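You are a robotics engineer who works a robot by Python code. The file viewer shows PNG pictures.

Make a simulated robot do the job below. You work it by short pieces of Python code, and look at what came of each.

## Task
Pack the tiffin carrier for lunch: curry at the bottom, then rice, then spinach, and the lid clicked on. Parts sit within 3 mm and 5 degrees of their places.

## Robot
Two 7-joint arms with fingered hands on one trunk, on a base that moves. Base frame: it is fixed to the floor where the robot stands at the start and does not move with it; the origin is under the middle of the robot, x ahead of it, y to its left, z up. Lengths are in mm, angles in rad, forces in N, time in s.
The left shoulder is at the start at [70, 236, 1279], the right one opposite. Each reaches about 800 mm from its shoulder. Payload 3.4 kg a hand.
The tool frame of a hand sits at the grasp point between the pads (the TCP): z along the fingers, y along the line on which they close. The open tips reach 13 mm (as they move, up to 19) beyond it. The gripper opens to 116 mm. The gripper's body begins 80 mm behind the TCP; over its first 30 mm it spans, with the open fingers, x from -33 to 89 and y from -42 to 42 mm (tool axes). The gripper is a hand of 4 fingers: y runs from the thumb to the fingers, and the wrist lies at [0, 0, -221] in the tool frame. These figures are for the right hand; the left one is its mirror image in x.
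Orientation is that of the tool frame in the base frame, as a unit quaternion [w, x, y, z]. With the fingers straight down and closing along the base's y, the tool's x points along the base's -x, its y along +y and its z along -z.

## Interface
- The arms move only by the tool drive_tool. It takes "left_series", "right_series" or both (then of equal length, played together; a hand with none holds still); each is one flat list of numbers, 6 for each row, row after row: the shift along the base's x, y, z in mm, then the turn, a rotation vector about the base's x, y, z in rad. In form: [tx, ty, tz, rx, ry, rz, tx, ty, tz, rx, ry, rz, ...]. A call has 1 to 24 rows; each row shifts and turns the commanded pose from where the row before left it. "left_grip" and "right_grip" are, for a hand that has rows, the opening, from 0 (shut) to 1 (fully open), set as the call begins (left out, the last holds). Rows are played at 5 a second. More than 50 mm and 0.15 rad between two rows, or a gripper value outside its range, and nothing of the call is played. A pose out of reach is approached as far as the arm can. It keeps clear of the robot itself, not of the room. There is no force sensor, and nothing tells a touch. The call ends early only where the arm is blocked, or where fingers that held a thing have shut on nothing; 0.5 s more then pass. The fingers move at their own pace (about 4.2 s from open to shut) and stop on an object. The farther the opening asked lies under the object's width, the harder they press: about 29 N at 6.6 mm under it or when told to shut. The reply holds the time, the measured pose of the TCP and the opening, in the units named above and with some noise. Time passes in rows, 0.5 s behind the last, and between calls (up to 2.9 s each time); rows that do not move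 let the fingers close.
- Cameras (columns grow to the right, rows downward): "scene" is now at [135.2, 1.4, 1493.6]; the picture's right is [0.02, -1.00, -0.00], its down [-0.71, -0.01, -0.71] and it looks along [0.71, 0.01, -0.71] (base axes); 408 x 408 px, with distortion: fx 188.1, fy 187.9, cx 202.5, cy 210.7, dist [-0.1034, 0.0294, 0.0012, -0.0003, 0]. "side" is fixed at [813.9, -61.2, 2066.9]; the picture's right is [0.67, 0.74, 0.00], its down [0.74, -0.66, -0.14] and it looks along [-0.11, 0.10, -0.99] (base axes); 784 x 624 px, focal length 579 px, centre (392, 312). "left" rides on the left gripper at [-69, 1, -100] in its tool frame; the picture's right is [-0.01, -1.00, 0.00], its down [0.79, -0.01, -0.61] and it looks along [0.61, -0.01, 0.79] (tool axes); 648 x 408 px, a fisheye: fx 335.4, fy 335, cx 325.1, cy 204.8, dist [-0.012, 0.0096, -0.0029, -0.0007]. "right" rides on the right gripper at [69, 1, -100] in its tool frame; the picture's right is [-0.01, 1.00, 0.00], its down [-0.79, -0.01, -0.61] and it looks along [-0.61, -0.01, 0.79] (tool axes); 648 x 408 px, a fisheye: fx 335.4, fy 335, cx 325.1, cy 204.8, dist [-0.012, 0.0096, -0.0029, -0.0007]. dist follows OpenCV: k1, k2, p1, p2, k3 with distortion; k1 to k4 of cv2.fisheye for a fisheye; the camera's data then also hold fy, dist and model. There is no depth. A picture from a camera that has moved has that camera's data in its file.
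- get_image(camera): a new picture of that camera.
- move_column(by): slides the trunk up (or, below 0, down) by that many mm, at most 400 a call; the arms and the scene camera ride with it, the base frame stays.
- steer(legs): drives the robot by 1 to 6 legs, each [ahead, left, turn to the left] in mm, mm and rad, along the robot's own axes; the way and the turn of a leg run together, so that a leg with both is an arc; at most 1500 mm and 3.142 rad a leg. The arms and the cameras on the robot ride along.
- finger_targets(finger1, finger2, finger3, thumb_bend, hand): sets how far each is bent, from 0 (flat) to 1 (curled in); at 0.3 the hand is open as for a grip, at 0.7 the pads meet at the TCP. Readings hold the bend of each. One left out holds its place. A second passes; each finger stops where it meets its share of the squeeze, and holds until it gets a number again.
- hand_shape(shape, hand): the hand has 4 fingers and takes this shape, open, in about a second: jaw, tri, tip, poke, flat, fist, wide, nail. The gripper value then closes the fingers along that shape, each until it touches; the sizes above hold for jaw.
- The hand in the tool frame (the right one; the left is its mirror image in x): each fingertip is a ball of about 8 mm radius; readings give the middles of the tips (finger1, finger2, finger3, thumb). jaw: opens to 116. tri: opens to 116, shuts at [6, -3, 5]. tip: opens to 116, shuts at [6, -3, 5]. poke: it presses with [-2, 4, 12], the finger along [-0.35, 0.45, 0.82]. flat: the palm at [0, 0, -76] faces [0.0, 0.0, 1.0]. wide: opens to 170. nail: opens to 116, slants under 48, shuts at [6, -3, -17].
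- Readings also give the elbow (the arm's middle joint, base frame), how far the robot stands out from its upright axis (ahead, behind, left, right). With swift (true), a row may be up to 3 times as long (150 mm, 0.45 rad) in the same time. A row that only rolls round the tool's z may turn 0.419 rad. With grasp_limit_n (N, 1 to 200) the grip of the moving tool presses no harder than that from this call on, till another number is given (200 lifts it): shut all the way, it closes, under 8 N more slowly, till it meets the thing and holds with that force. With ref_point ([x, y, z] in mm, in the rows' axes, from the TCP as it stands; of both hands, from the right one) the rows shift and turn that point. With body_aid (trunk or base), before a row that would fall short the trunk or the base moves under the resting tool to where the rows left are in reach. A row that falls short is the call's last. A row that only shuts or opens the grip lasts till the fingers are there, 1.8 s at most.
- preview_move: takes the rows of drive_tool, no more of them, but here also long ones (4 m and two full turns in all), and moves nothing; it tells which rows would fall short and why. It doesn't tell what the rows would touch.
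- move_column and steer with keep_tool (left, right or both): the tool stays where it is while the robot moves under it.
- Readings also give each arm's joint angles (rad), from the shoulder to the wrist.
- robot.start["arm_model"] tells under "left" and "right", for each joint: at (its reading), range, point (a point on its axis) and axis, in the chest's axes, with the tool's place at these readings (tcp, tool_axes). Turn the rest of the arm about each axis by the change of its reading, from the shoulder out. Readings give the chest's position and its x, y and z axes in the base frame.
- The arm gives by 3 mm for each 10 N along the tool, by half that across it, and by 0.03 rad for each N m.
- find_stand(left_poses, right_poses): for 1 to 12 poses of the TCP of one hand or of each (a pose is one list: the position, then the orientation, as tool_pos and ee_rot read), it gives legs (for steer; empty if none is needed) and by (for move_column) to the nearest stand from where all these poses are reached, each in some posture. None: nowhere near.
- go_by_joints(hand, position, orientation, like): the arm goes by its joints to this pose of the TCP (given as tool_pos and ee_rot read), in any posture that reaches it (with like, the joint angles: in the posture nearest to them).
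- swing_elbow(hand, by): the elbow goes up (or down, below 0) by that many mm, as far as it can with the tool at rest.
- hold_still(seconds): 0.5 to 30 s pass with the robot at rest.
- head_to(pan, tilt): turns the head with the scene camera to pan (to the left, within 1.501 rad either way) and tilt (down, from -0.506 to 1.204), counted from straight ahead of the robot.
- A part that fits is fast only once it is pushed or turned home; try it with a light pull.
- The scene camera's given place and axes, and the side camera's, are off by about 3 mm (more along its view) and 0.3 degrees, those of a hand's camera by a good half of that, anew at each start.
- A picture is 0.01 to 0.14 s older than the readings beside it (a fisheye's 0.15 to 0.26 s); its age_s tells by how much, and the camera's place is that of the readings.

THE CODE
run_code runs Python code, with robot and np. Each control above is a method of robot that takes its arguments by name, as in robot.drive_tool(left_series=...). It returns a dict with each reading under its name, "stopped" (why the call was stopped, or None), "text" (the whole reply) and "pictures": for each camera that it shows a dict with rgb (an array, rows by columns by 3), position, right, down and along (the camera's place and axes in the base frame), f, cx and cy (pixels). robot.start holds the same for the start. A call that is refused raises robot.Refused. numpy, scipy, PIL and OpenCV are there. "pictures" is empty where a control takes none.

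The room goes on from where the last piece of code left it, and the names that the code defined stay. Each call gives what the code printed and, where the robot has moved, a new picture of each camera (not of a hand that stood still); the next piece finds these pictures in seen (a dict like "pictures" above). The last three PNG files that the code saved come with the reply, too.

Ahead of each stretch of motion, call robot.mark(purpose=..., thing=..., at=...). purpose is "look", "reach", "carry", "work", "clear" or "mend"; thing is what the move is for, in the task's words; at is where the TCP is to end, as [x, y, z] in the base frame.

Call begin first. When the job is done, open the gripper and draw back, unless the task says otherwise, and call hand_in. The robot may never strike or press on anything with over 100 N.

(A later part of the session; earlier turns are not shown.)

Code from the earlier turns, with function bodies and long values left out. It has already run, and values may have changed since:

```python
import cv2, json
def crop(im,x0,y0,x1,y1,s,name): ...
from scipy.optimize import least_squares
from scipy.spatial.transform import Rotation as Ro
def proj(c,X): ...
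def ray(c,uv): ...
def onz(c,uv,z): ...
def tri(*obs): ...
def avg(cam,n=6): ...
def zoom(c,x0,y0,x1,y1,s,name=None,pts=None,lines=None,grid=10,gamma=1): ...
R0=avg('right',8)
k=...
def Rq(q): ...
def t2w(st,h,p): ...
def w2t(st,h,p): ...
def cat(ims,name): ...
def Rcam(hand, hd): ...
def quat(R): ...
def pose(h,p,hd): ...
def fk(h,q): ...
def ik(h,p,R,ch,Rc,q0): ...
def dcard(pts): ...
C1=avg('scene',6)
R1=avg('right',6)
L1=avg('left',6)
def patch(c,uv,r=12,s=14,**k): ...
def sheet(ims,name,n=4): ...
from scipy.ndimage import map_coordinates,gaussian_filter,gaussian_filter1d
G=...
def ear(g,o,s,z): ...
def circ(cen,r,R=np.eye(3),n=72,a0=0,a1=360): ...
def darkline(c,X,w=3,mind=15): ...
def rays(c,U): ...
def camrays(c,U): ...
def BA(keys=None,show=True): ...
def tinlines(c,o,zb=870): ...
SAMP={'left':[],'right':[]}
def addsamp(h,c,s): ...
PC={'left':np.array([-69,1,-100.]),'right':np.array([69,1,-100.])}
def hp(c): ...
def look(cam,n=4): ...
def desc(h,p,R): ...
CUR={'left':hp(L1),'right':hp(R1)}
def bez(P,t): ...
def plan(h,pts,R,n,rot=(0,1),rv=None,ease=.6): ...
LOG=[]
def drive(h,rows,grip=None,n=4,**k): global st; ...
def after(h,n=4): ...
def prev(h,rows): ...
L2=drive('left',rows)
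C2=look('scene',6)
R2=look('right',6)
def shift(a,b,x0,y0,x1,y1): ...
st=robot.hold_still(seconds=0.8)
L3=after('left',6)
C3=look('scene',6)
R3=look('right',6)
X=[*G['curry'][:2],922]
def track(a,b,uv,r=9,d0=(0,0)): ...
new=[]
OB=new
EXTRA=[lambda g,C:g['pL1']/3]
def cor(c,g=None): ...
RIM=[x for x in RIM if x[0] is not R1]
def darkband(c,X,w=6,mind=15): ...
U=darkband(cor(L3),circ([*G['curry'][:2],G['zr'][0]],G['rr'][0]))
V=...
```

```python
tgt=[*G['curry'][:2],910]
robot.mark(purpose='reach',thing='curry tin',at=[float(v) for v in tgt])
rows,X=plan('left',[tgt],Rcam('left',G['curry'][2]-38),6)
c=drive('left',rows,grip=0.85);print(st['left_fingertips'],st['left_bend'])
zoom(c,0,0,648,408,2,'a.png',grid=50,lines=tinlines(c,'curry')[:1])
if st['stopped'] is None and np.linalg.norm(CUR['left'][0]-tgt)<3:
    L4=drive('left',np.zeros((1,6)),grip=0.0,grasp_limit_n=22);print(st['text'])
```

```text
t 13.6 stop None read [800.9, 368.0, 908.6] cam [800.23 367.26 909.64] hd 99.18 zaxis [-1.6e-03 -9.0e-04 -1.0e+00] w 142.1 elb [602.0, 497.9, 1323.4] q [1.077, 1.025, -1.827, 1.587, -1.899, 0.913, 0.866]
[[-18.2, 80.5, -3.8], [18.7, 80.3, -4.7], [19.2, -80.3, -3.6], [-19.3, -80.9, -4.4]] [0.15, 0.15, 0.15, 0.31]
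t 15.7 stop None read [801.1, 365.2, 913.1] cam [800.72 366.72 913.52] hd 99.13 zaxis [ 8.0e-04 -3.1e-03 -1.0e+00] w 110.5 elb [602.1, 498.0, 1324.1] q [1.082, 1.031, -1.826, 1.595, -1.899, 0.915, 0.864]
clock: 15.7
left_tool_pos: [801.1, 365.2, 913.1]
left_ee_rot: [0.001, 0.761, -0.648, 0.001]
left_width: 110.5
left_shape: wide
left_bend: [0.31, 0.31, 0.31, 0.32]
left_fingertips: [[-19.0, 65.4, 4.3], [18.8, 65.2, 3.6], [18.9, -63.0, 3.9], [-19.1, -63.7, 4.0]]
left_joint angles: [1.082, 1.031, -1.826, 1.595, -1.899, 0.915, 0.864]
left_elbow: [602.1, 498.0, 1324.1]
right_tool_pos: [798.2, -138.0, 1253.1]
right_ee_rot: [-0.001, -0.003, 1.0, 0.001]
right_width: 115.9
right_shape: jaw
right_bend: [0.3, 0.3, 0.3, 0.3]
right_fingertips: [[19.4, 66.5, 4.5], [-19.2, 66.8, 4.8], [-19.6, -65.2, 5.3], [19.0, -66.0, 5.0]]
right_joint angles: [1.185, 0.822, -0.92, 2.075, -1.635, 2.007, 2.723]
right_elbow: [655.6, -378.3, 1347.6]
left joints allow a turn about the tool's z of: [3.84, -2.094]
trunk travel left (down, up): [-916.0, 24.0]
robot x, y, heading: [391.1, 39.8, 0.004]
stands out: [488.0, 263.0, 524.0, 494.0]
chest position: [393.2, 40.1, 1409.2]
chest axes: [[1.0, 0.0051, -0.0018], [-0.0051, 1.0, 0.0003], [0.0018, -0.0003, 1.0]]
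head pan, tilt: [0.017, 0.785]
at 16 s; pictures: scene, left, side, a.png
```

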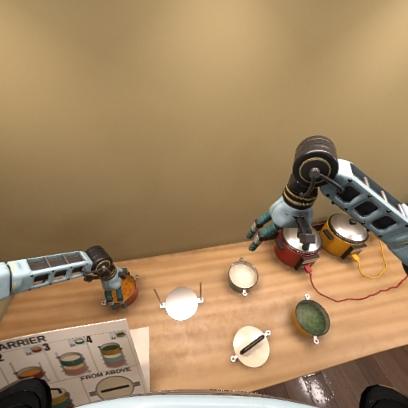

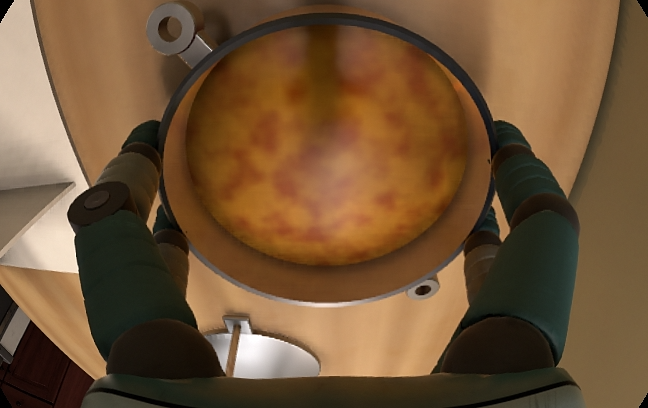

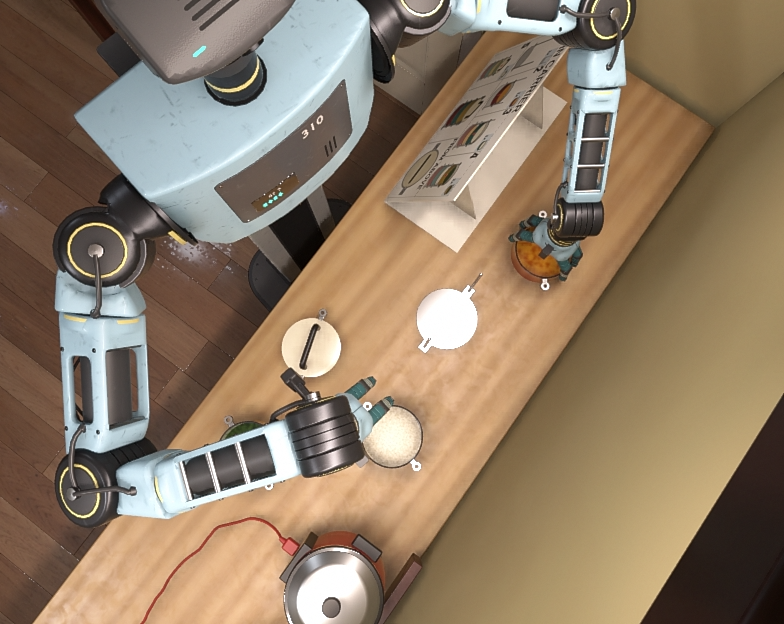

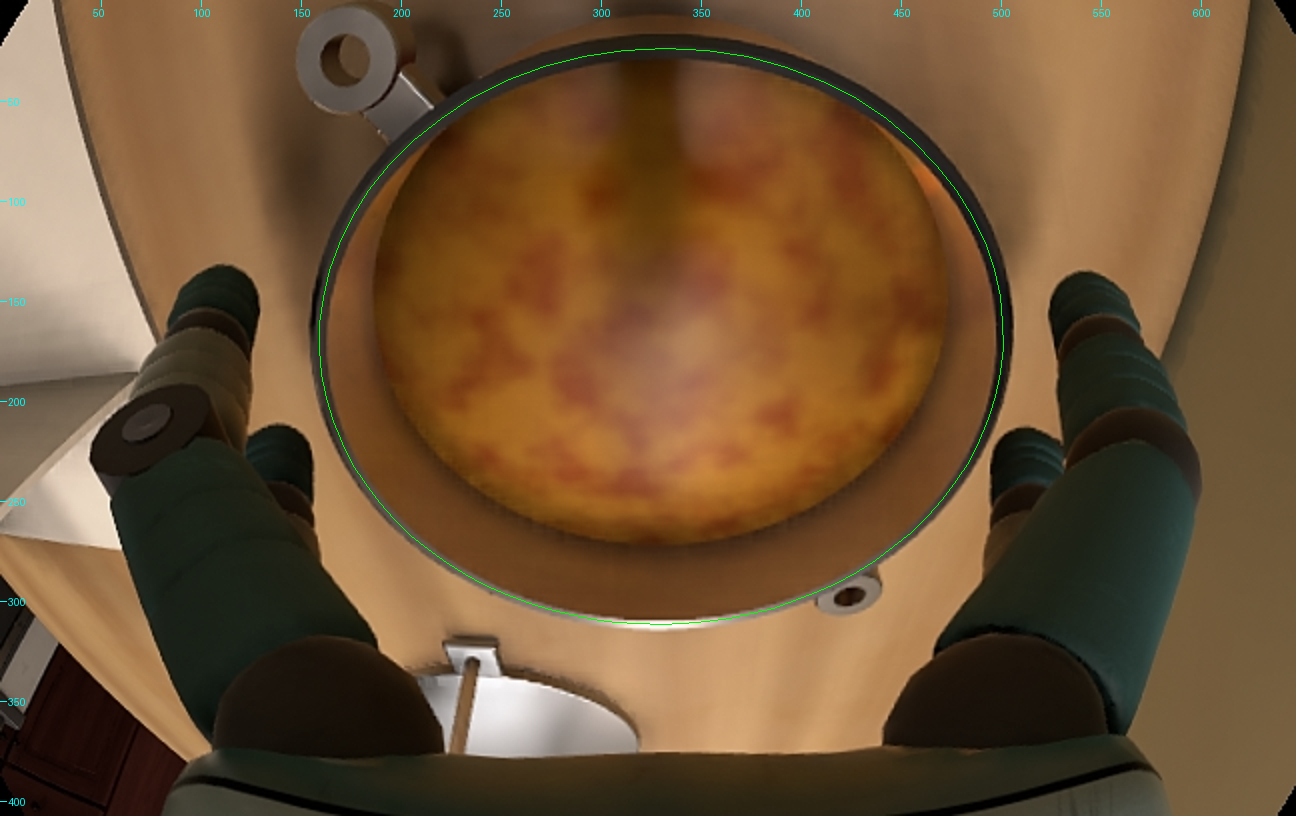

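```python
def edges(c,X,w=3,thr=4,sig=6):
    im=np.sqrt(c['rgb'].astype(float))*16;U=proj(c,X);T=np.gradient(U,axis=0);N=np.c_[T[:,1],-T[:,0]];N/=np.linalg.norm(N,axis=1)[:,None]
    s=np.linspace(-w-1,w+1,int((w+1)*20)+1);out=[]
    for k,(u,n) in enumerate(zip(U[:-1],N[:-1])):
        q=u+s[:,None]*n
        if q.min()<0 or q[:,0].max()>im.shape[1]-1 or q[:,1].max()>im.shape[0]-1:continue
        p=np.sqrt(sum((gaussian_filter1d(map_coordinates(im[...,ch],[q[:,1],q[:,0]],order=1),sig,order=1,mode='nearest')*10)**2 for ch in range(3)))
        pk=[i for i in range(10,len(s)-10) if p[i]>=p[i-1] and p[i]>p[i+1] and p[i]>thr]
        if not pk: continue
        i=max(pk,key=lambda i:p[i]*np.exp(-.5*(s[i]/(.6*w))**2));out.append((k,q[i],n))
    return out
TIN=dict(ro=60.2,ri=57.6,de=7.,eo=7.8,ei=3.8,hs=75.)
def tinmodel(m):
    return [circ([0,0,0],m['ro'],n=90),circ([0,0,0],m['ri'],n=90)]+[circ([s*m['hs'],0,-m['de']],m[k],n=36) for s in(1,-1) for k in('eo','ei')]
def Rz(a): return Ro.from_rotvec([0,0,np.radians(a)]).as_matrix()
def fitobj(c,p,R,model=tinmodel,M=TIN,ws=(7,4,2,1.5),free=(),flat=False):
    k=cor(c);m=dict(M);p=np.array(p,float)
    for w in ws:
        E_=[edges(k,p+X@R.T,w) for X in model(m)]
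        Q=np.array([e[1] for L in E_ for e in L]);N=np.array([e[2] for L in E_ for e in L])
        def f(x):
            mm=dict(m)
            for a,b in zip(free,x[6:]): mm[a]=m[a]+b
            X=np.concatenate([Y[[e[0] for e in L]].reshape(-1,3) for Y,L in zip(model(mm),E_)])
            r=((proj(k,p+x[:3]+X@(Ro.from_rotvec(x[3:6]/100).as_matrix()@R).T)-Q)*N).sum(1)
            return np.r_[r,x[3:5]*(1000 if flat else 0)]
        o=least_squares(f,np.zeros(6+len(free)),loss='cauchy',f_scale=w/5);x=o.x
        p=p+x[:3];R=Ro.from_rotvec(x[3:6]/100).as_matrix()@R
        for a,b in zip(free,x[6:]): m[a]+=b
    c['fit']=(p,R);c['lines']=[proj(k,p+X@R.T) for X in model(m)]
    print('fit',p.round(2),'yaw',np.degrees(np.arctan2(R[1,0],R[0,0])).round(2),'up',R[:2,2].round(4),'n',len(Q),'med',np.median(np.abs(o.fun)).round(2),{a:round(m[a],2) for a in free})
    if c['name'] in PC:
        hp_,hR=hp(c);c['rel']=(hR.T@(p-hp_),hR.T@R);print('   in hand',c['rel'][0].round(2),c['rel'][1][:,0].round(4),c['rel'][1][:,2].round(4))
    return p,R,m
p,R,m=fitobj(L3,[*G['curry'][:2],G['zr'][0]],Rz(G['curry'][2]),ws=(2,1.5,1.5),free=('ro','ri','de','eo','ei'))
p,R,m=fitobj(LOG[-2],[*G['curry'][:2],G['zr'][0]],Rz(G['curry'][2]),ws=(3,2,1.5),free=('ro','ri','de','eo','ei'))
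TIN.update(m)
p,R,m=fitobj(L4,p,R)
robot.mark(purpose='carry',thing='curry tin',at=[770,130,915])
rows,X=plan('left',[CUR['left'][0]+[0,0,25]],CUR['left'][1],3)
L5=drive('left',rows)
def held(c,rel): 
    a,b=hp(c);return a+b@rel[0],b@rel[1]
fitobj(L5,*held(L5,L4['rel']));print(st['left_fingertips'])
zoom(L5,100,0,560,360,3,'a.png',grid=50,lines=L5['lines'])
```

```text
fit [801.49 367.12 921.77] yaw 137.19 up [ 0.0045 -0.0012] n 289 med 0.19 {'ro': np.float64(60.41), 'ri': np.float64(57.39), 'de': np.float64(6.64), 'eo': np.float64(7.95), 'ei': np.float64(3.78)}
   in hand [-1.11  1.   86.89] [-0.7884  0.6152 -0.0017] [ 0.0012 -0.0012 -1.    ]
fit [801.37 367.71 922.34] yaw 137.13 up [ 0.0016 -0.    ] n 321 med 0.2 {'ro': np.float64(60.43), 'ri': np.float64(57.22), 'de': np.float64(6.83), 'eo': np.float64(8.07), 'ei': np.float64(3.93)}
   in hand [ -0.26  -1.18 -12.71] [-7.886e-01  6.149e-01 -5.000e-04] [ 8.e-04  3.e-04 -1.e+00]
fit [800.36 367.82 922.76] yaw 137.94 up [ 0.0024 -0.0001] n 314 med 0.18 {}
   in hand [-1.11  0.18 -9.24] [-0.7792  0.6268 -0.0045] [ 0.0037 -0.0027 -1.    ]
t 17.0 stop None read [800.0, 365.7, 933.8] cam [800.69 367.39 935.23] hd 99.28 zaxis [-2.2e-03 -8.0e-04 -1.0e+00] w 111.2 elb [591.8, 505.4, 1335.8] q [1.117, 1.079, -1.808, 1.67, -1.897, 0.97, 0.876]
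fit [800.   368.49 943.81] yaw 138.21 up [ 0.0108 -0.0107] n 311 med 0.19 {}
   in hand [-1.19  0.53 -8.59] [-0.7778  0.6283 -0.014 ] [ 0.0126 -0.0066 -0.9999]
[[-19.0, 65.4, 4.3], [18.6, 64.3, 2.9], [18.9, -64.1, 4.4], [-19.3, -64.1, 3.9]]
at 17 s; pictures: scene, left, side, a.png
```

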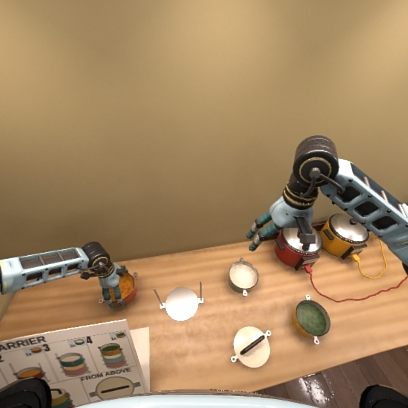

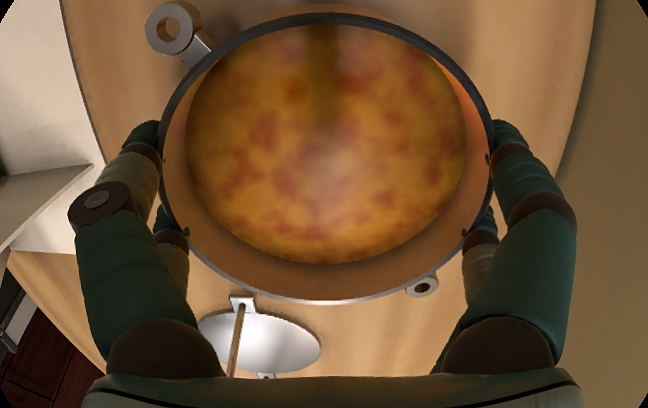

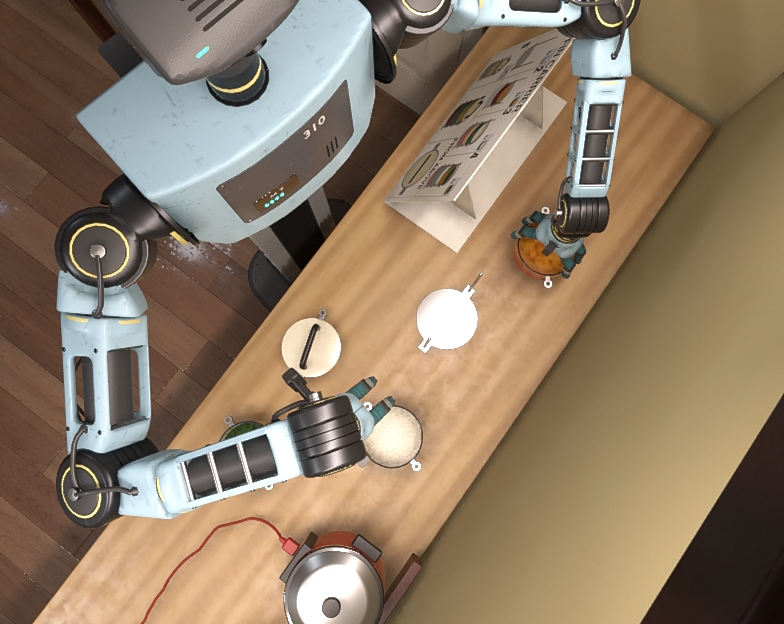

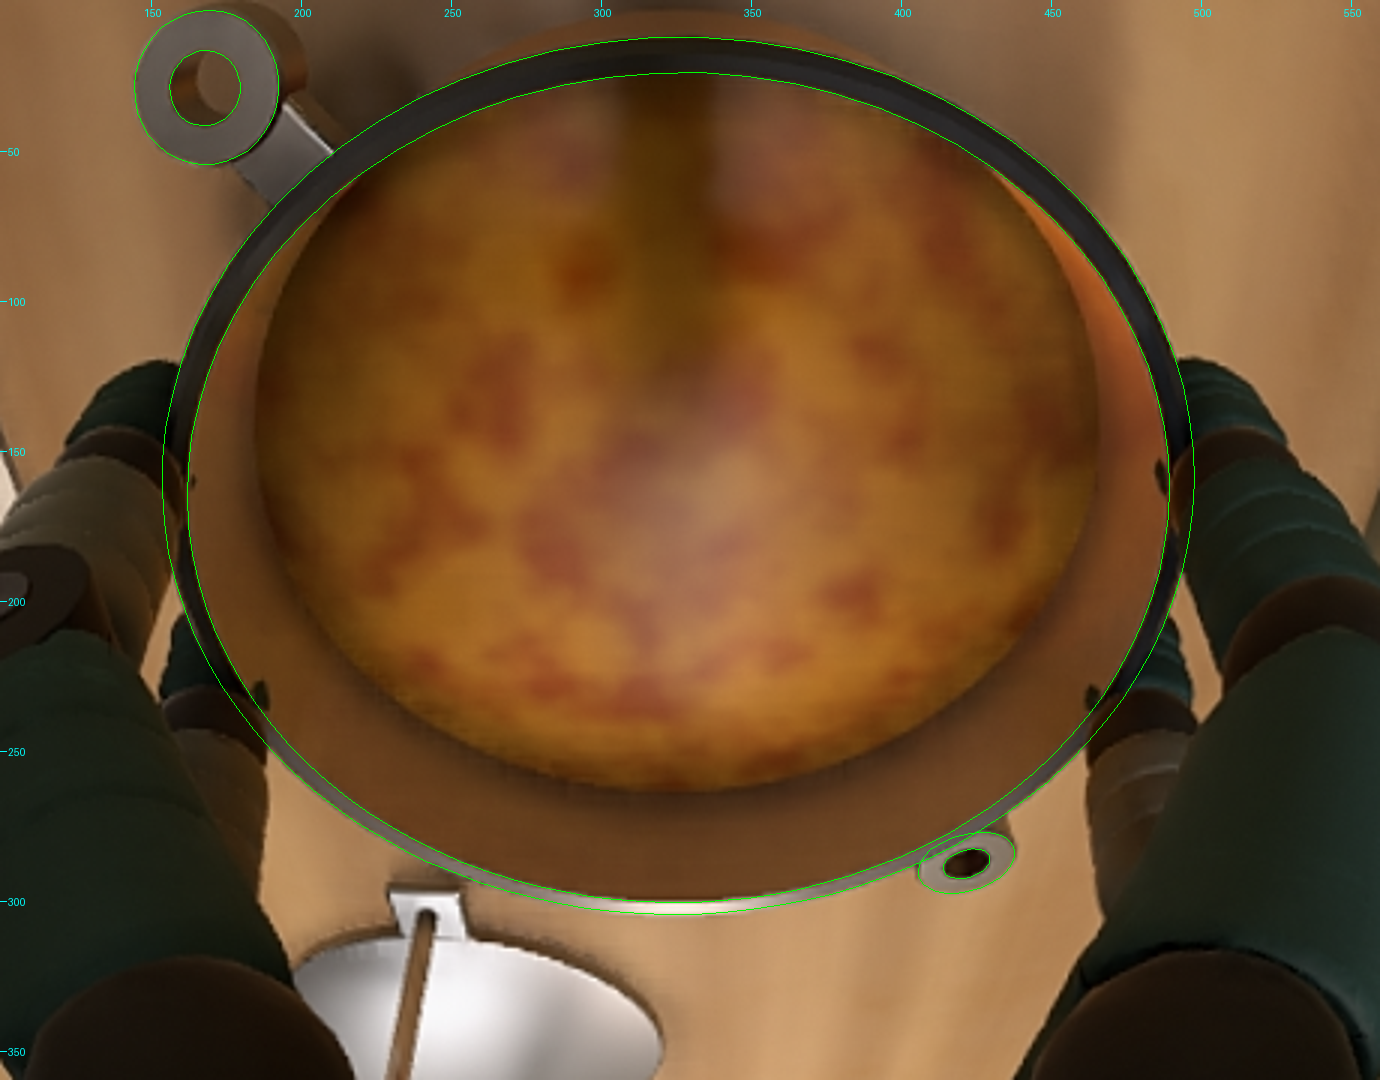

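```python
def handfor(rel,p,R):
    hR=R@rel[1].T;return np.array(p)-hR@rel[0],hR
def rounded(W,rad):
    W=[np.array(w,float) for w in W];out=[W[0]]
    for i in range(1,len(W)-1):
        a,b,c=W[i-1],W[i],W[i+1];r1,r2=rad[i-1]
        A=b+(a-b)/np.linalg.norm(a-b)*r1;B=b+(c-b)/np.linalg.norm(c-b)*r2
        out+=[bez([A,b,B],t) for t in np.linspace(0,1,30)]
    return np.array(out+[W[-1]])
def plan2(h,W,rad,R,n,rot=(0,1),rv=None,ease=.7):
    p0,R0_=CUR[h];B=rounded([p0]+list(W),rad);L=np.r_[0,np.cumsum(np.linalg.norm(np.diff(B,axis=0),axis=1)+1e-9)]
    u=np.linspace(0,1,n+1);s=(1-ease)*u+ease*(.5-.5*np.cos(np.pi*u))
    X=np.array([np.interp(s*L[-1],L,B[:,i]) for i in range(3)]).T
    w=Ro.from_matrix(R@R0_.T).as_rotvec() if rv is None else rv
    v=np.clip((u-rot[0])/(rot[1]-rot[0]),0,1);a=.6*v+.4*(.5-.5*np.cos(np.pi*v))
    rows=np.c_[np.diff(X,axis=0),np.diff(a)[:,None]*w]
    print('max step',np.linalg.norm(rows[:,:3],axis=1).max().round(1),np.linalg.norm(rows[:,3:],axis=1).max().round(3))
    return rows,X
def rodclear(X,drop=42):
    XX=np.concatenate([np.linspace(a,b,6) for a,b in zip(X[:-1],X[1:])]);out=[]
    for s in(1,-1):
        t=ear(G,'frame',s,'zt');dr=np.hypot(*(XX[:,:2]-t[:2]).T)-60.5;dz=XX[:,2]-drop-t[2]
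        out.append(round(float((np.hypot(np.maximum(dr,0),np.maximum(dz,0))-3).min()),1))
    return out
tp,tR=handfor(L5['rel'],[*G['frame'][:2],1072],Rz(G['frame'][2]));print(desc('left',tp,tR))
p0=CUR['left'][0]
rows,X=plan2('left',[[p0[0],p0[1],1115],[tp[0],tp[1],1112],tp],[(120,95),(35,25)],tR,20,rot=(.05,.85))
print(rodclear(X));prev('left',rows)
assert min(rodclear(X))>8
L6=drive('left',np.r_[rows,np.zeros((2,6))],n=6)
fitobj(L6,*held(L6,L5['rel']))
S6=look('side',6);C6=look('scene',6)
def rodlines(c,z0=None):
    k=cor(c);out=[]
    for s in(1,-1):
        t=ear(G,'frame',s,'zt');d=t-k['position'];d/=np.linalg.norm(d);a=np.cross(d,[0,0,1]);a/=np.linalg.norm(a);b=np.cross(d,a)
        out.append(proj(k,circ(t,3,np.c_[a,b,d])))
        for e in(3,-3): out.append(proj(k,[ear(G,'frame',s,z)+e*a for z in np.linspace(z0 or G['zp'][0],G['zt'][0],30)]))
    return out
zoom(L6,100,0,560,360,3,'a.png',grid=50,lines=L6['lines']+rodlines(L6))
zoom(L6,135,0,300,75,8,'b.png',grid=10,gamma=.7)
zoom(S6,405,250,505,365,9,'c.png',grid=10)
```

```text
[ 769.81  128.25 1063.43] hd 60.40 zaxis [-5.000e-04 -1.420e-02 -9.999e-01]
max step 29.1 0.052
[12.8, 10.1]
every row is in reach
left fingertips at the last pose, as now bent (base frame): [[722.0, 176.0, 1057.0], [704.0, 143.0, 1057.0], [816.0, 79.0, 1058.0], [835.0, 113.0, 1057.0]]
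t 22.1 stop None read [770.3, 127.2, 1061.6] cam [ 769.92  126.28 1062.93] hd 60.32 zaxis [ 0.0011 -0.0159 -0.9999] w 110.2 elb [690.2, 418.1, 1349.5] q [1.33, 0.637, -1.724, 2.002, -1.876, 1.372, 0.885]
fit [ 769.98  127.7  1071.42] yaw 99.4 up [-0.0085 -0.0025] n 314 med 0.21 {}
   in hand [-1.16  0.58 -8.5 ] [-0.7762  0.6302 -0.0169] [ 0.0196 -0.0027 -0.9998]
at 22 s; pictures: scene, left, side, a.png, b.png, c.png
```

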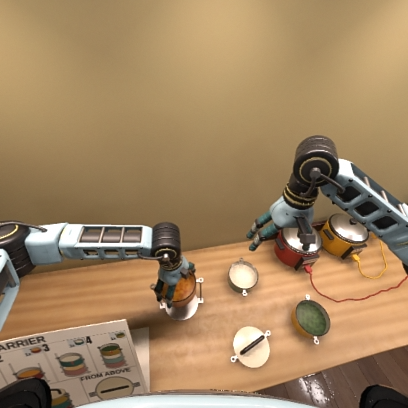

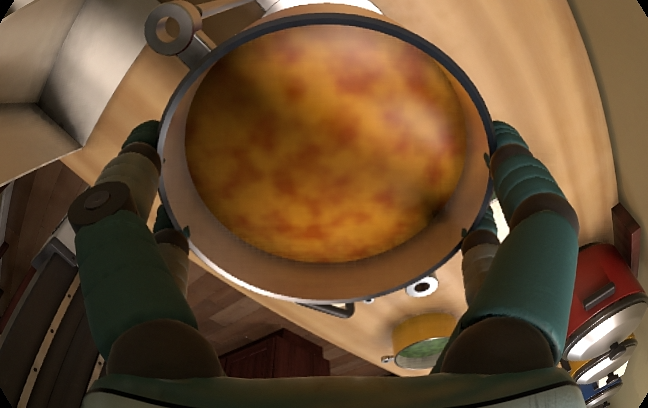

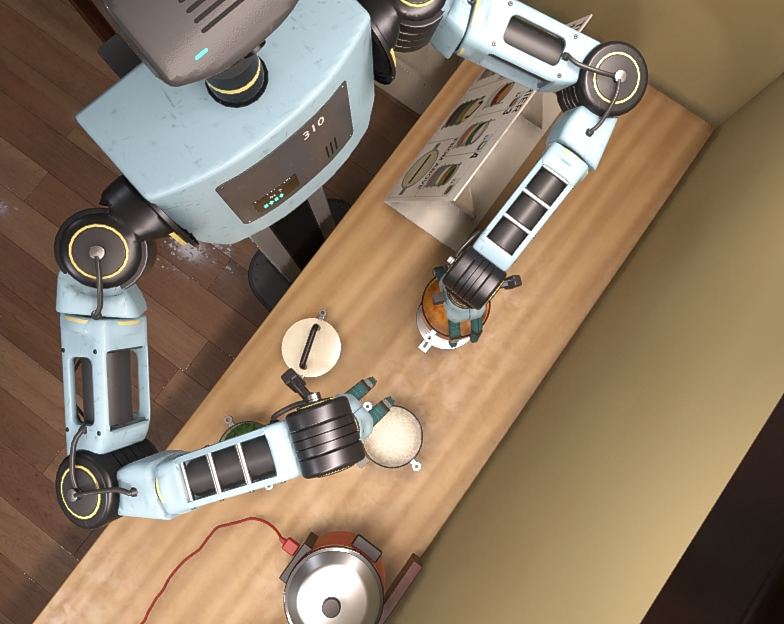

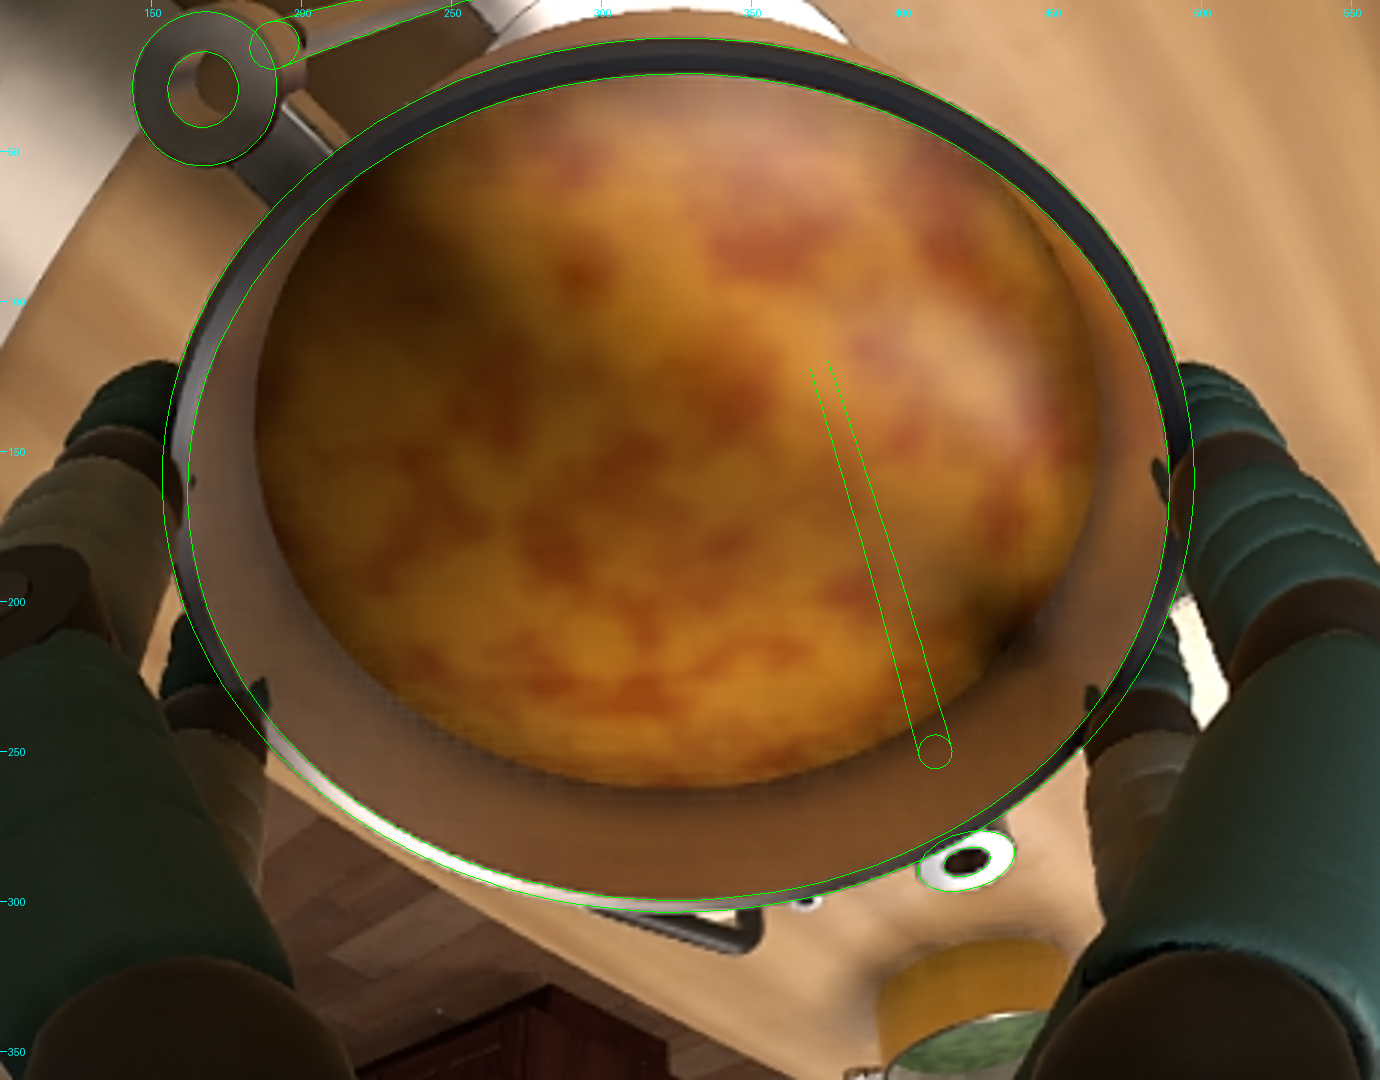

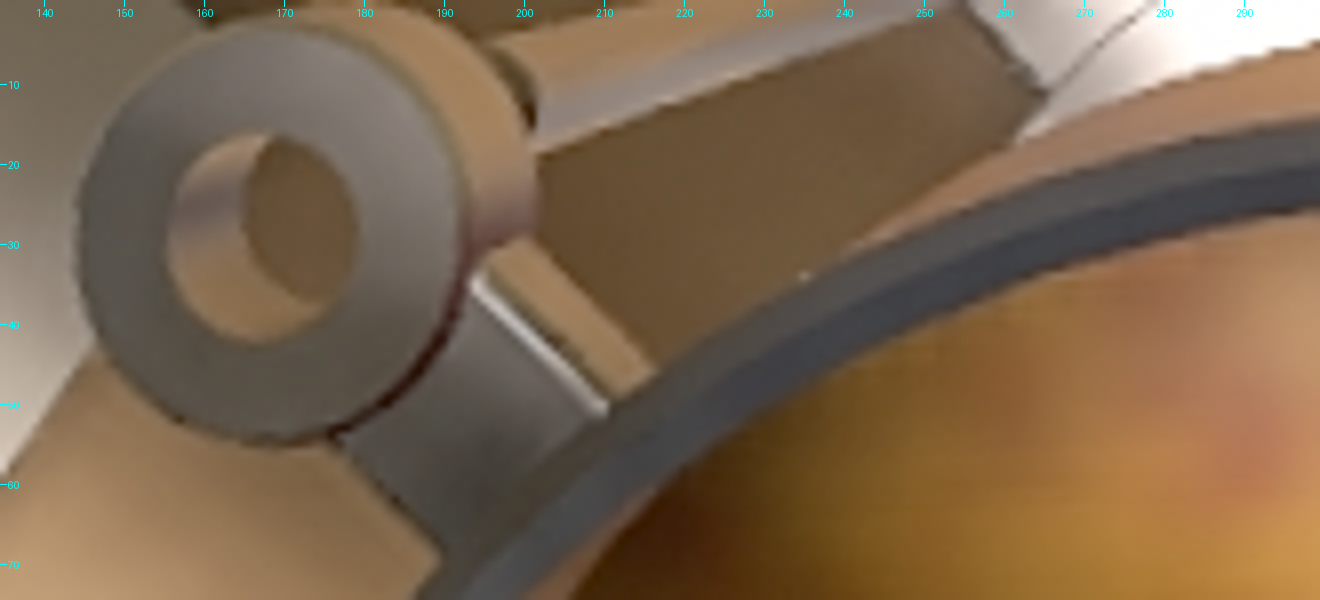

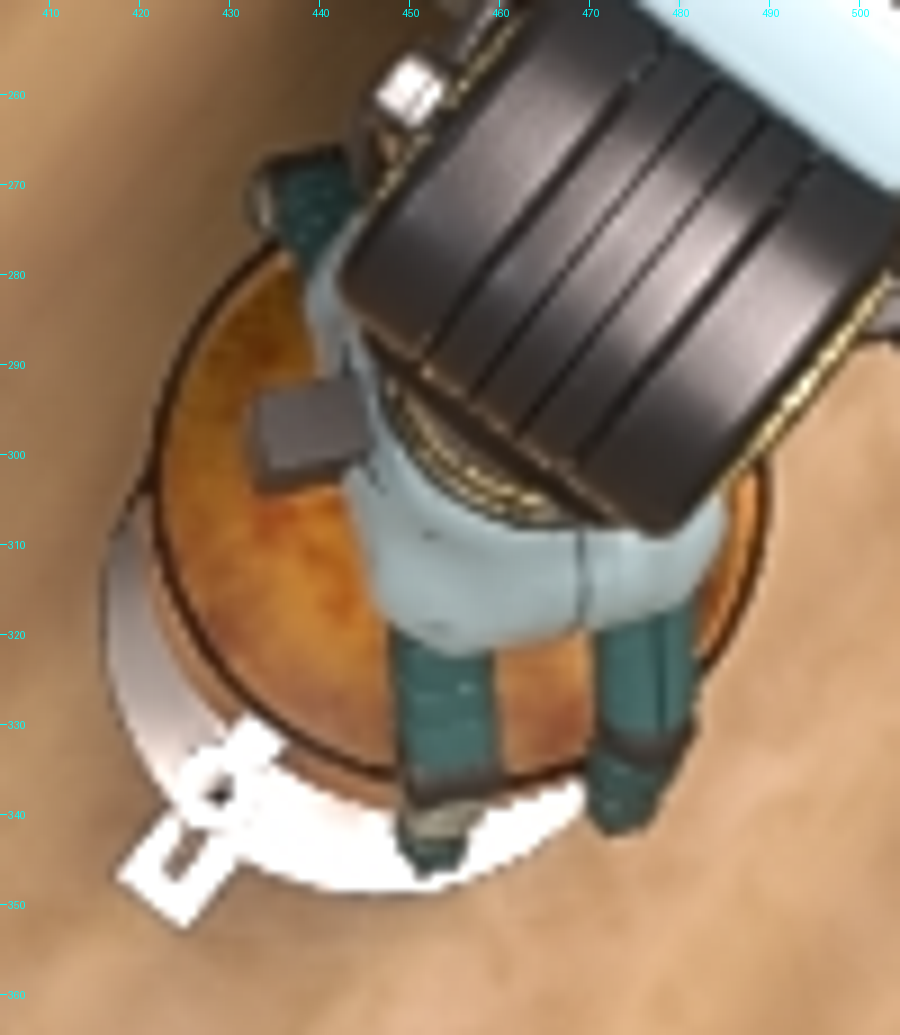

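```python
def rodedges(c,s,z0,z1,w=2,n=25):
    k=cor(c);t=ear(G,'frame',s,'zt');d=t-k['position'];a=np.cross(d,[0,0,1]);a/=np.linalg.norm(a);out=[]
    for e in(1,-1):
        E_=edges(k,np.array([ear(G,'frame',s,z)+3*e*a for z in np.linspace(z0,z1,n)]),w,thr=2.5)
        out.append(np.array([q[1] for q in E_]))
    return out
def addrod(c,s,z0,z1,sig=.8,obj='frame'):
    UU=rodedges(c,s,z0,z1);DD=[camrays(c,U) for U in UU]
    def fn(g,C):
        k=C(c);t=ear(g,obj,s,'zt')[:2]-k['position'][:2];r=[]
        for e,D in zip((1,-1),DD):
            d=D@np.c_[k['right'],k['down'],k['along']].T;hn=np.hypot(d[:,0],d[:,1]);dist=np.linalg.norm(t)/hn
            r+=list((((d[:,0]*t[1]-d[:,1]*t[0])/hn)-e*g['rod'][0])/(dist/c['f'])/sig)
        return r
    EXTRA.append(fn);return np.concatenate(UU),fn
G['rod']=np.array([3.])
U6,f6=addrod(L6,1,940,1020);U3,f3=addrod(L3,1,885,1000,1.2);U3b,f3b=addrod(L3,-1,895,945,1.5)
print(np.round(f6(G,cor),1))
def incam(c):
    k=cor(c);A=np.c_[k['right'],k['down'],k['along']];p,R=c['fit'];return np.linalg.solve(A,p-k['position']),np.linalg.solve(A,R)
def addlink(c,s,U):
    pc,Rc=incam(c);D=camrays(s,U)
    def fn(g,C):
        k=C(c);A=np.c_[k['right'],k['down'],k['along']];p=k['position']+A@pc;R=A@Rc;ks=C(s)
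        d=D@np.c_[ks['right'],ks['down'],ks['along']].T;t=((p-ks['position'])@R[:,2])/(d@R[:,2]);X=ks['position']+d*t[:,None]
        return (np.linalg.norm(X-p,axis=1)-g['rr'][0])/(t/s['f'])/.5
    EXTRA.append(fn);return fn
p,R=L6['fit']
V=darkline(cor(S6),circ(p,58.9,R,n=120),w=2.5);V=V[((V[:,0]<447)&(V[:,1]>279))|((V[:,0]>461)&(V[:,0]<469)&(V[:,1]>320))|((V[:,0]>484)&(V[:,1]>302))]
fl=addlink(L6,S6,V);print(np.round(fl(G,cor),1))
rel=incam(L6);BA()
fitobj(L6,*L6['fit'],ws=(4,2,1.5));p,R=L6['fit']
for s in(1,-1): print(s,(p+R@[75*s,0,-11]-ear(G,'frame',s,'zt')).round(2))
k=cor(L6)
zoom(L6,135,0,300,75,8,'b.png',grid=10,gamma=.7,lines=rodlines(L6)+[proj(k,p+circ([75,0,-15],r)@R.T) for r in(3.9,8)],pts=U6)
zoom(S6,412,280,492,360,12,'c.png',grid=10,lines=[proj(cor(S6),p+X@R.T) for X in tinmodel(TIN)]+rodlines(S6),pts=V)
```

```text
Traceback (most recent call last):
  File "code20", line 18, in <module>
    U6,f6=addrod(L6,1,940,1020);U3,f3=addrod(L3,1,885,1000,1.2);U3b,f3b=addrod(L3,-1,895,945,1.5)
          ~~~~~~^^^^^^^^^^^^^^^
  File "code20", line 9, in addrod
    UU=rodedges(c,s,z0,z1);DD=[camrays(c,U) for U in UU]
                               ~~~~~~~^^^^^
  File "code11", line 30, in camrays
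    def camrays(c,U): return rays(c,U)@np.c_[c['right'],c['down'],c['along']]
                             ~~~~~~~~~^~~~~~~~~~~~~~~~~~~~~~~~~~~~~~~~~~~~~~~
ValueError: matmul: Input operand 1 has a mismatch in its core dimension 0, with gufunc signature (n?,k),(k,m?)->(n?,m?) (size 3 is different from 0)
at 22 s; pictures: none, as the robot has not moved
```

```python
def rays(c,U): return np.array([ray(c,u) for u in U]).reshape(-1,3)
def rodedges(c,s,z0,z1,w=2,n=25):
    k=cor(c);t=ear(G,'frame',s,'zt');d=t-k['position'];a=np.cross(d,[0,0,1]);a/=np.linalg.norm(a);out=[]
    for e in(1,-1):
        E_=edges(k,np.array([ear(G,'frame',s,z)+3*e*a for z in np.linspace(z0,z1,n)]),w,thr=2.5)
        out.append(np.array([q[1] for q in E_]).reshape(-1,2))
    return out
U6,f6=addrod(L6,1,930,1018);U3,f3=addrod(L3,1,885,1000,1.2);U3b,f3b=addrod(L3,-1,895,945,1.5)
print(np.round(f6(G,cor),1))
def incam(c):
    k=cor(c);A=np.c_[k['right'],k['down'],k['along']];p,R=c['fit'];return np.linalg.solve(A,p-k['position']),np.linalg.solve(A,R)
def addlink(c,s,U):
    pc,Rc=incam(c);D=camrays(s,U)
    def fn(g,C):
        k=C(c);A=np.c_[k['right'],k['down'],k['along']];p=k['position']+A@pc;R=A@Rc;ks=C(s)
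        d=D@np.c_[ks['right'],ks['down'],ks['along']].T;t=((p-ks['position'])@R[:,2])/(d@R[:,2]);X=ks['position']+d*t[:,None]
        return (np.linalg.norm(X-p,axis=1)-g['rr'][0])/(t/s['f'])/.5
    EXTRA.append(fn);return fn
p,R=L6['fit']
V=darkline(cor(S6),circ(p,58.9,R,n=120),w=2.5);V=V[((V[:,0]<447)&(V[:,1]>279))|((V[:,0]>461)&(V[:,0]<469)&(V[:,1]>320))|((V[:,0]>484)&(V[:,1]>302))]
fl=addlink(L6,S6,V);print(np.round(fl(G,cor),1))
BA()
fitobj(L6,*L6['fit'],ws=(4,2,1.5));p,R=L6['fit']
for s in(1,-1): print(s,(p+R@[75*s,0,-11]-ear(G,'frame',s,'zt')).round(2))
k=cor(L6)
zoom(L6,135,0,300,75,8,'b.png',grid=10,gamma=.7,lines=rodlines(L6)+[proj(k,p+circ([75,0,-15],r)@R.T) for r in(3.9,8)],pts=U6)
zoom(S6,412,280,492,360,12,'c.png',grid=10,lines=[proj(cor(S6),p+X@R.T) for X in tinmodel(TIN)]+rodlines(S6),pts=V)
```

```text
[-0.3 -0.3 -0.3 -0.3 -0.4 -0.3 -0.4 -0.1 -0.3 -0.6 -0.2 -0.4 -0.3 -0.4
 -0.3 -0.4  0.1 -0.3]
[ 1.1  0.9  0.9  1.   0.8  0.8  0.8  0.6  0.4  0.4  0.4  0.6  0.2  0.4
  1.   1.1  0.1  0.3  0.3 -0.1 -0.1 -0.1 -0.3 -0.3 -0.5 -0.5 -0.7 -0.7
 -0.5 -0.5 -0.7 -1.1 -1.1 -1.1 -0.7 -0.9 -1.1 -1.3 -1.1 -1.7 -1.5 -1.7
 -1.7 -1.9 -1.1 -1.8 -1.8 -1.6 -1.8 -1.8 -1.8 -1.8 -1.6 -1.5 -1.3 -1.3
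 -1.3 -1.5]
side [ 0.96  0.74  1.47  1.17 -2.02 -1.71] [1.66 1.85 1.61 1.68 1.33 0.77]
scene [ 1.19  1.04 -7.34  0.27  2.98  2.71] [1.73 1.86 1.38 2.24 2.01 1.16]
left [-1.94  0.37  2.56 -3.84  3.94  1.54] [0.69 0.96 1.27 1.92 1.73 1.4 ]
right [-0.56  0.97 -0.24 -2.24 -1.98 -2.  ] [0.76 1.1  1.2  1.03 0.92 0.52]
frame [769.55 128.25  99.32] [0.57 0.66 0.08]
curry [800.87 365.81 137.14] [0.56 0.63 0.1 ]
rice [ 869.51 -113.91  178.  ] [0.66 0.71 0.18]
spin [ 706.54 -342.05  172.05] [0.71 0.81 0.16]
lid [ 628.02 -119.87  120.32] [0.66 0.7  0.17]
hs [74.97] [0.09]
ze [914.62] [1.48]
zr [921.51] [1.48]
rr [58.86] [0.07]
zt [1040.52] [1.47]
zp [876.81] [1.58]
zl [883.58] [1.49]
pL1 [ 3.19 -5.27 -0.27 -2.21 -1.69 -0.05] [0.88 0.9  0.89 2.32 1.82 1.34]
rod [2.82] [0.13]
rms px 0.185
right ('spin', 1, 'ze', (212.7, 240)) [ 0.08 -0.73]
right ('curry', 1, 'ze', (np.float64(639.39), np.float64(59.44))) [0.76 0.22]
right ('curry', -1, 'ze', (np.float64(590.41), np.float64(106.13))) [0.5  0.06]
fit [ 768.5   126.9  1070.96] yaw 99.37 up [-0.0095 -0.0019] n 313 med 0.22 {}
   in hand [ 0.27  1.48 -8.03] [-0.7765  0.6299 -0.0162] [ 0.0196 -0.0015 -0.9998]
1 [-1.03 -1.31 19.46]
-1 [-0.87 -1.35 19.41]
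at 22 s; pictures: b.png, c.png
```

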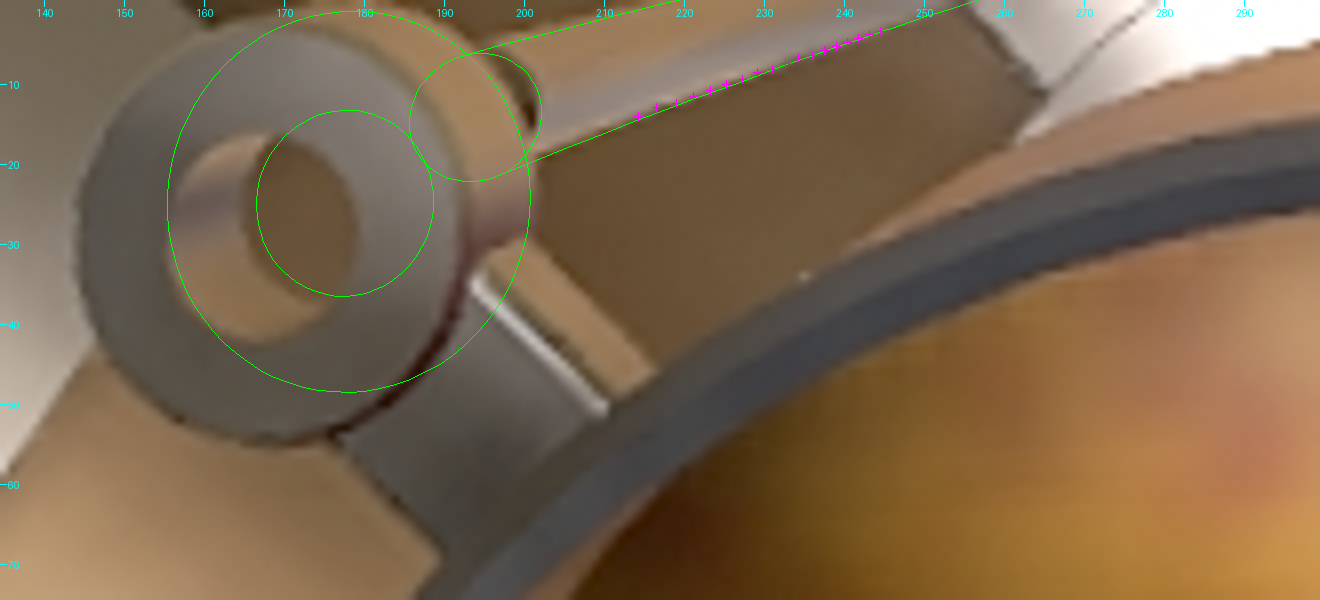

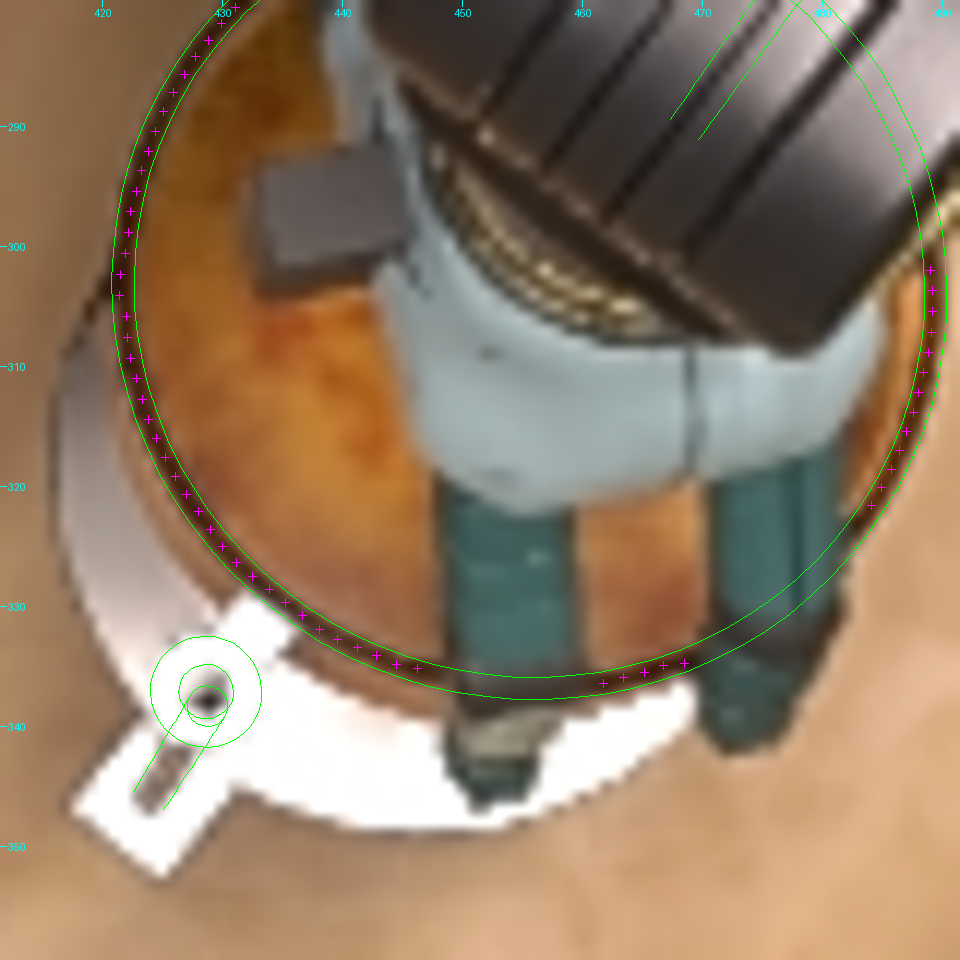

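```python
def report(c,de=11):
    p,R=c['fit'];e=[(p+R@[75*s,0,-de]-ear(G,'frame',s,'zt')).round(2) for s in(1,-1)];print('   eyelet-rod',*e);return np.array(e)
def step(h,c,z,n,yaw=None,wait=1,model=tinmodel,M=None,de=11,off=(0,0),**k):
    yaw=G['frame'][2] if yaw is None else yaw
    tp,tR=handfor(c['rel'],[G['frame'][0]+off[0],G['frame'][1]+off[1],z],Rz(yaw))
    rows,X=plan(h,[tp],tR,n,ease=.3)
    d=drive(h,np.r_[rows,np.zeros((wait,6))],**k)
    fitobj(d,*held(d,c['rel']),model=model,M=M or TIN);d['err']=report(d,de);return d
L7=step('left',L6,1060.5,2);S7=look('side',4)
def show(c,s,box=(135,0,300,75),de=14):
    p,R=c['fit'];k=cor(c)
    a=zoom(c,*box,5,grid=10,gamma=.7,lines=rodlines(c)+[proj(k,p+circ([75*e,0,-de],3.9)@R.T) for e in(1,-1)])
    b=zoom(c,*box,5,grid=10,gamma=.7)
    sheet([a,b],'b.png',1)
    cat([zoom(s,412,315,452,360,16,grid=10,lines=[proj(cor(s),p+X@R.T) for X in tinmodel(TIN)]+rodlines(s)),zoom(s,412,315,452,360,16,grid=10)],'c.png')
show(L7,S7)
```

```text
t 23.4 stop None read [771.1, 128.5, 1050.9] cam [ 769.66  128.77 1053.3 ] hd 60.33 zaxis [-0.0086 -0.0149 -0.9999] w 110.9 elb [688.8, 419.2, 1343.6] q [1.312, 0.632, -1.735, 1.977, -1.885, 1.356, 0.869]
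fit [ 768.37  129.34 1061.24] yaw 99.34 up [ 0.0026 -0.0002] n 316 med 0.2 {}
   in hand [ 0.27  1.4  -7.93] [-0.7769  0.6295 -0.014 ] [ 0.0162 -0.0023 -0.9999]
   eyelet-rod [-1.25  1.13  9.76] [-1.17  1.07  9.66]
at 23 s; pictures: scene, left, side, b.png, c.png
```

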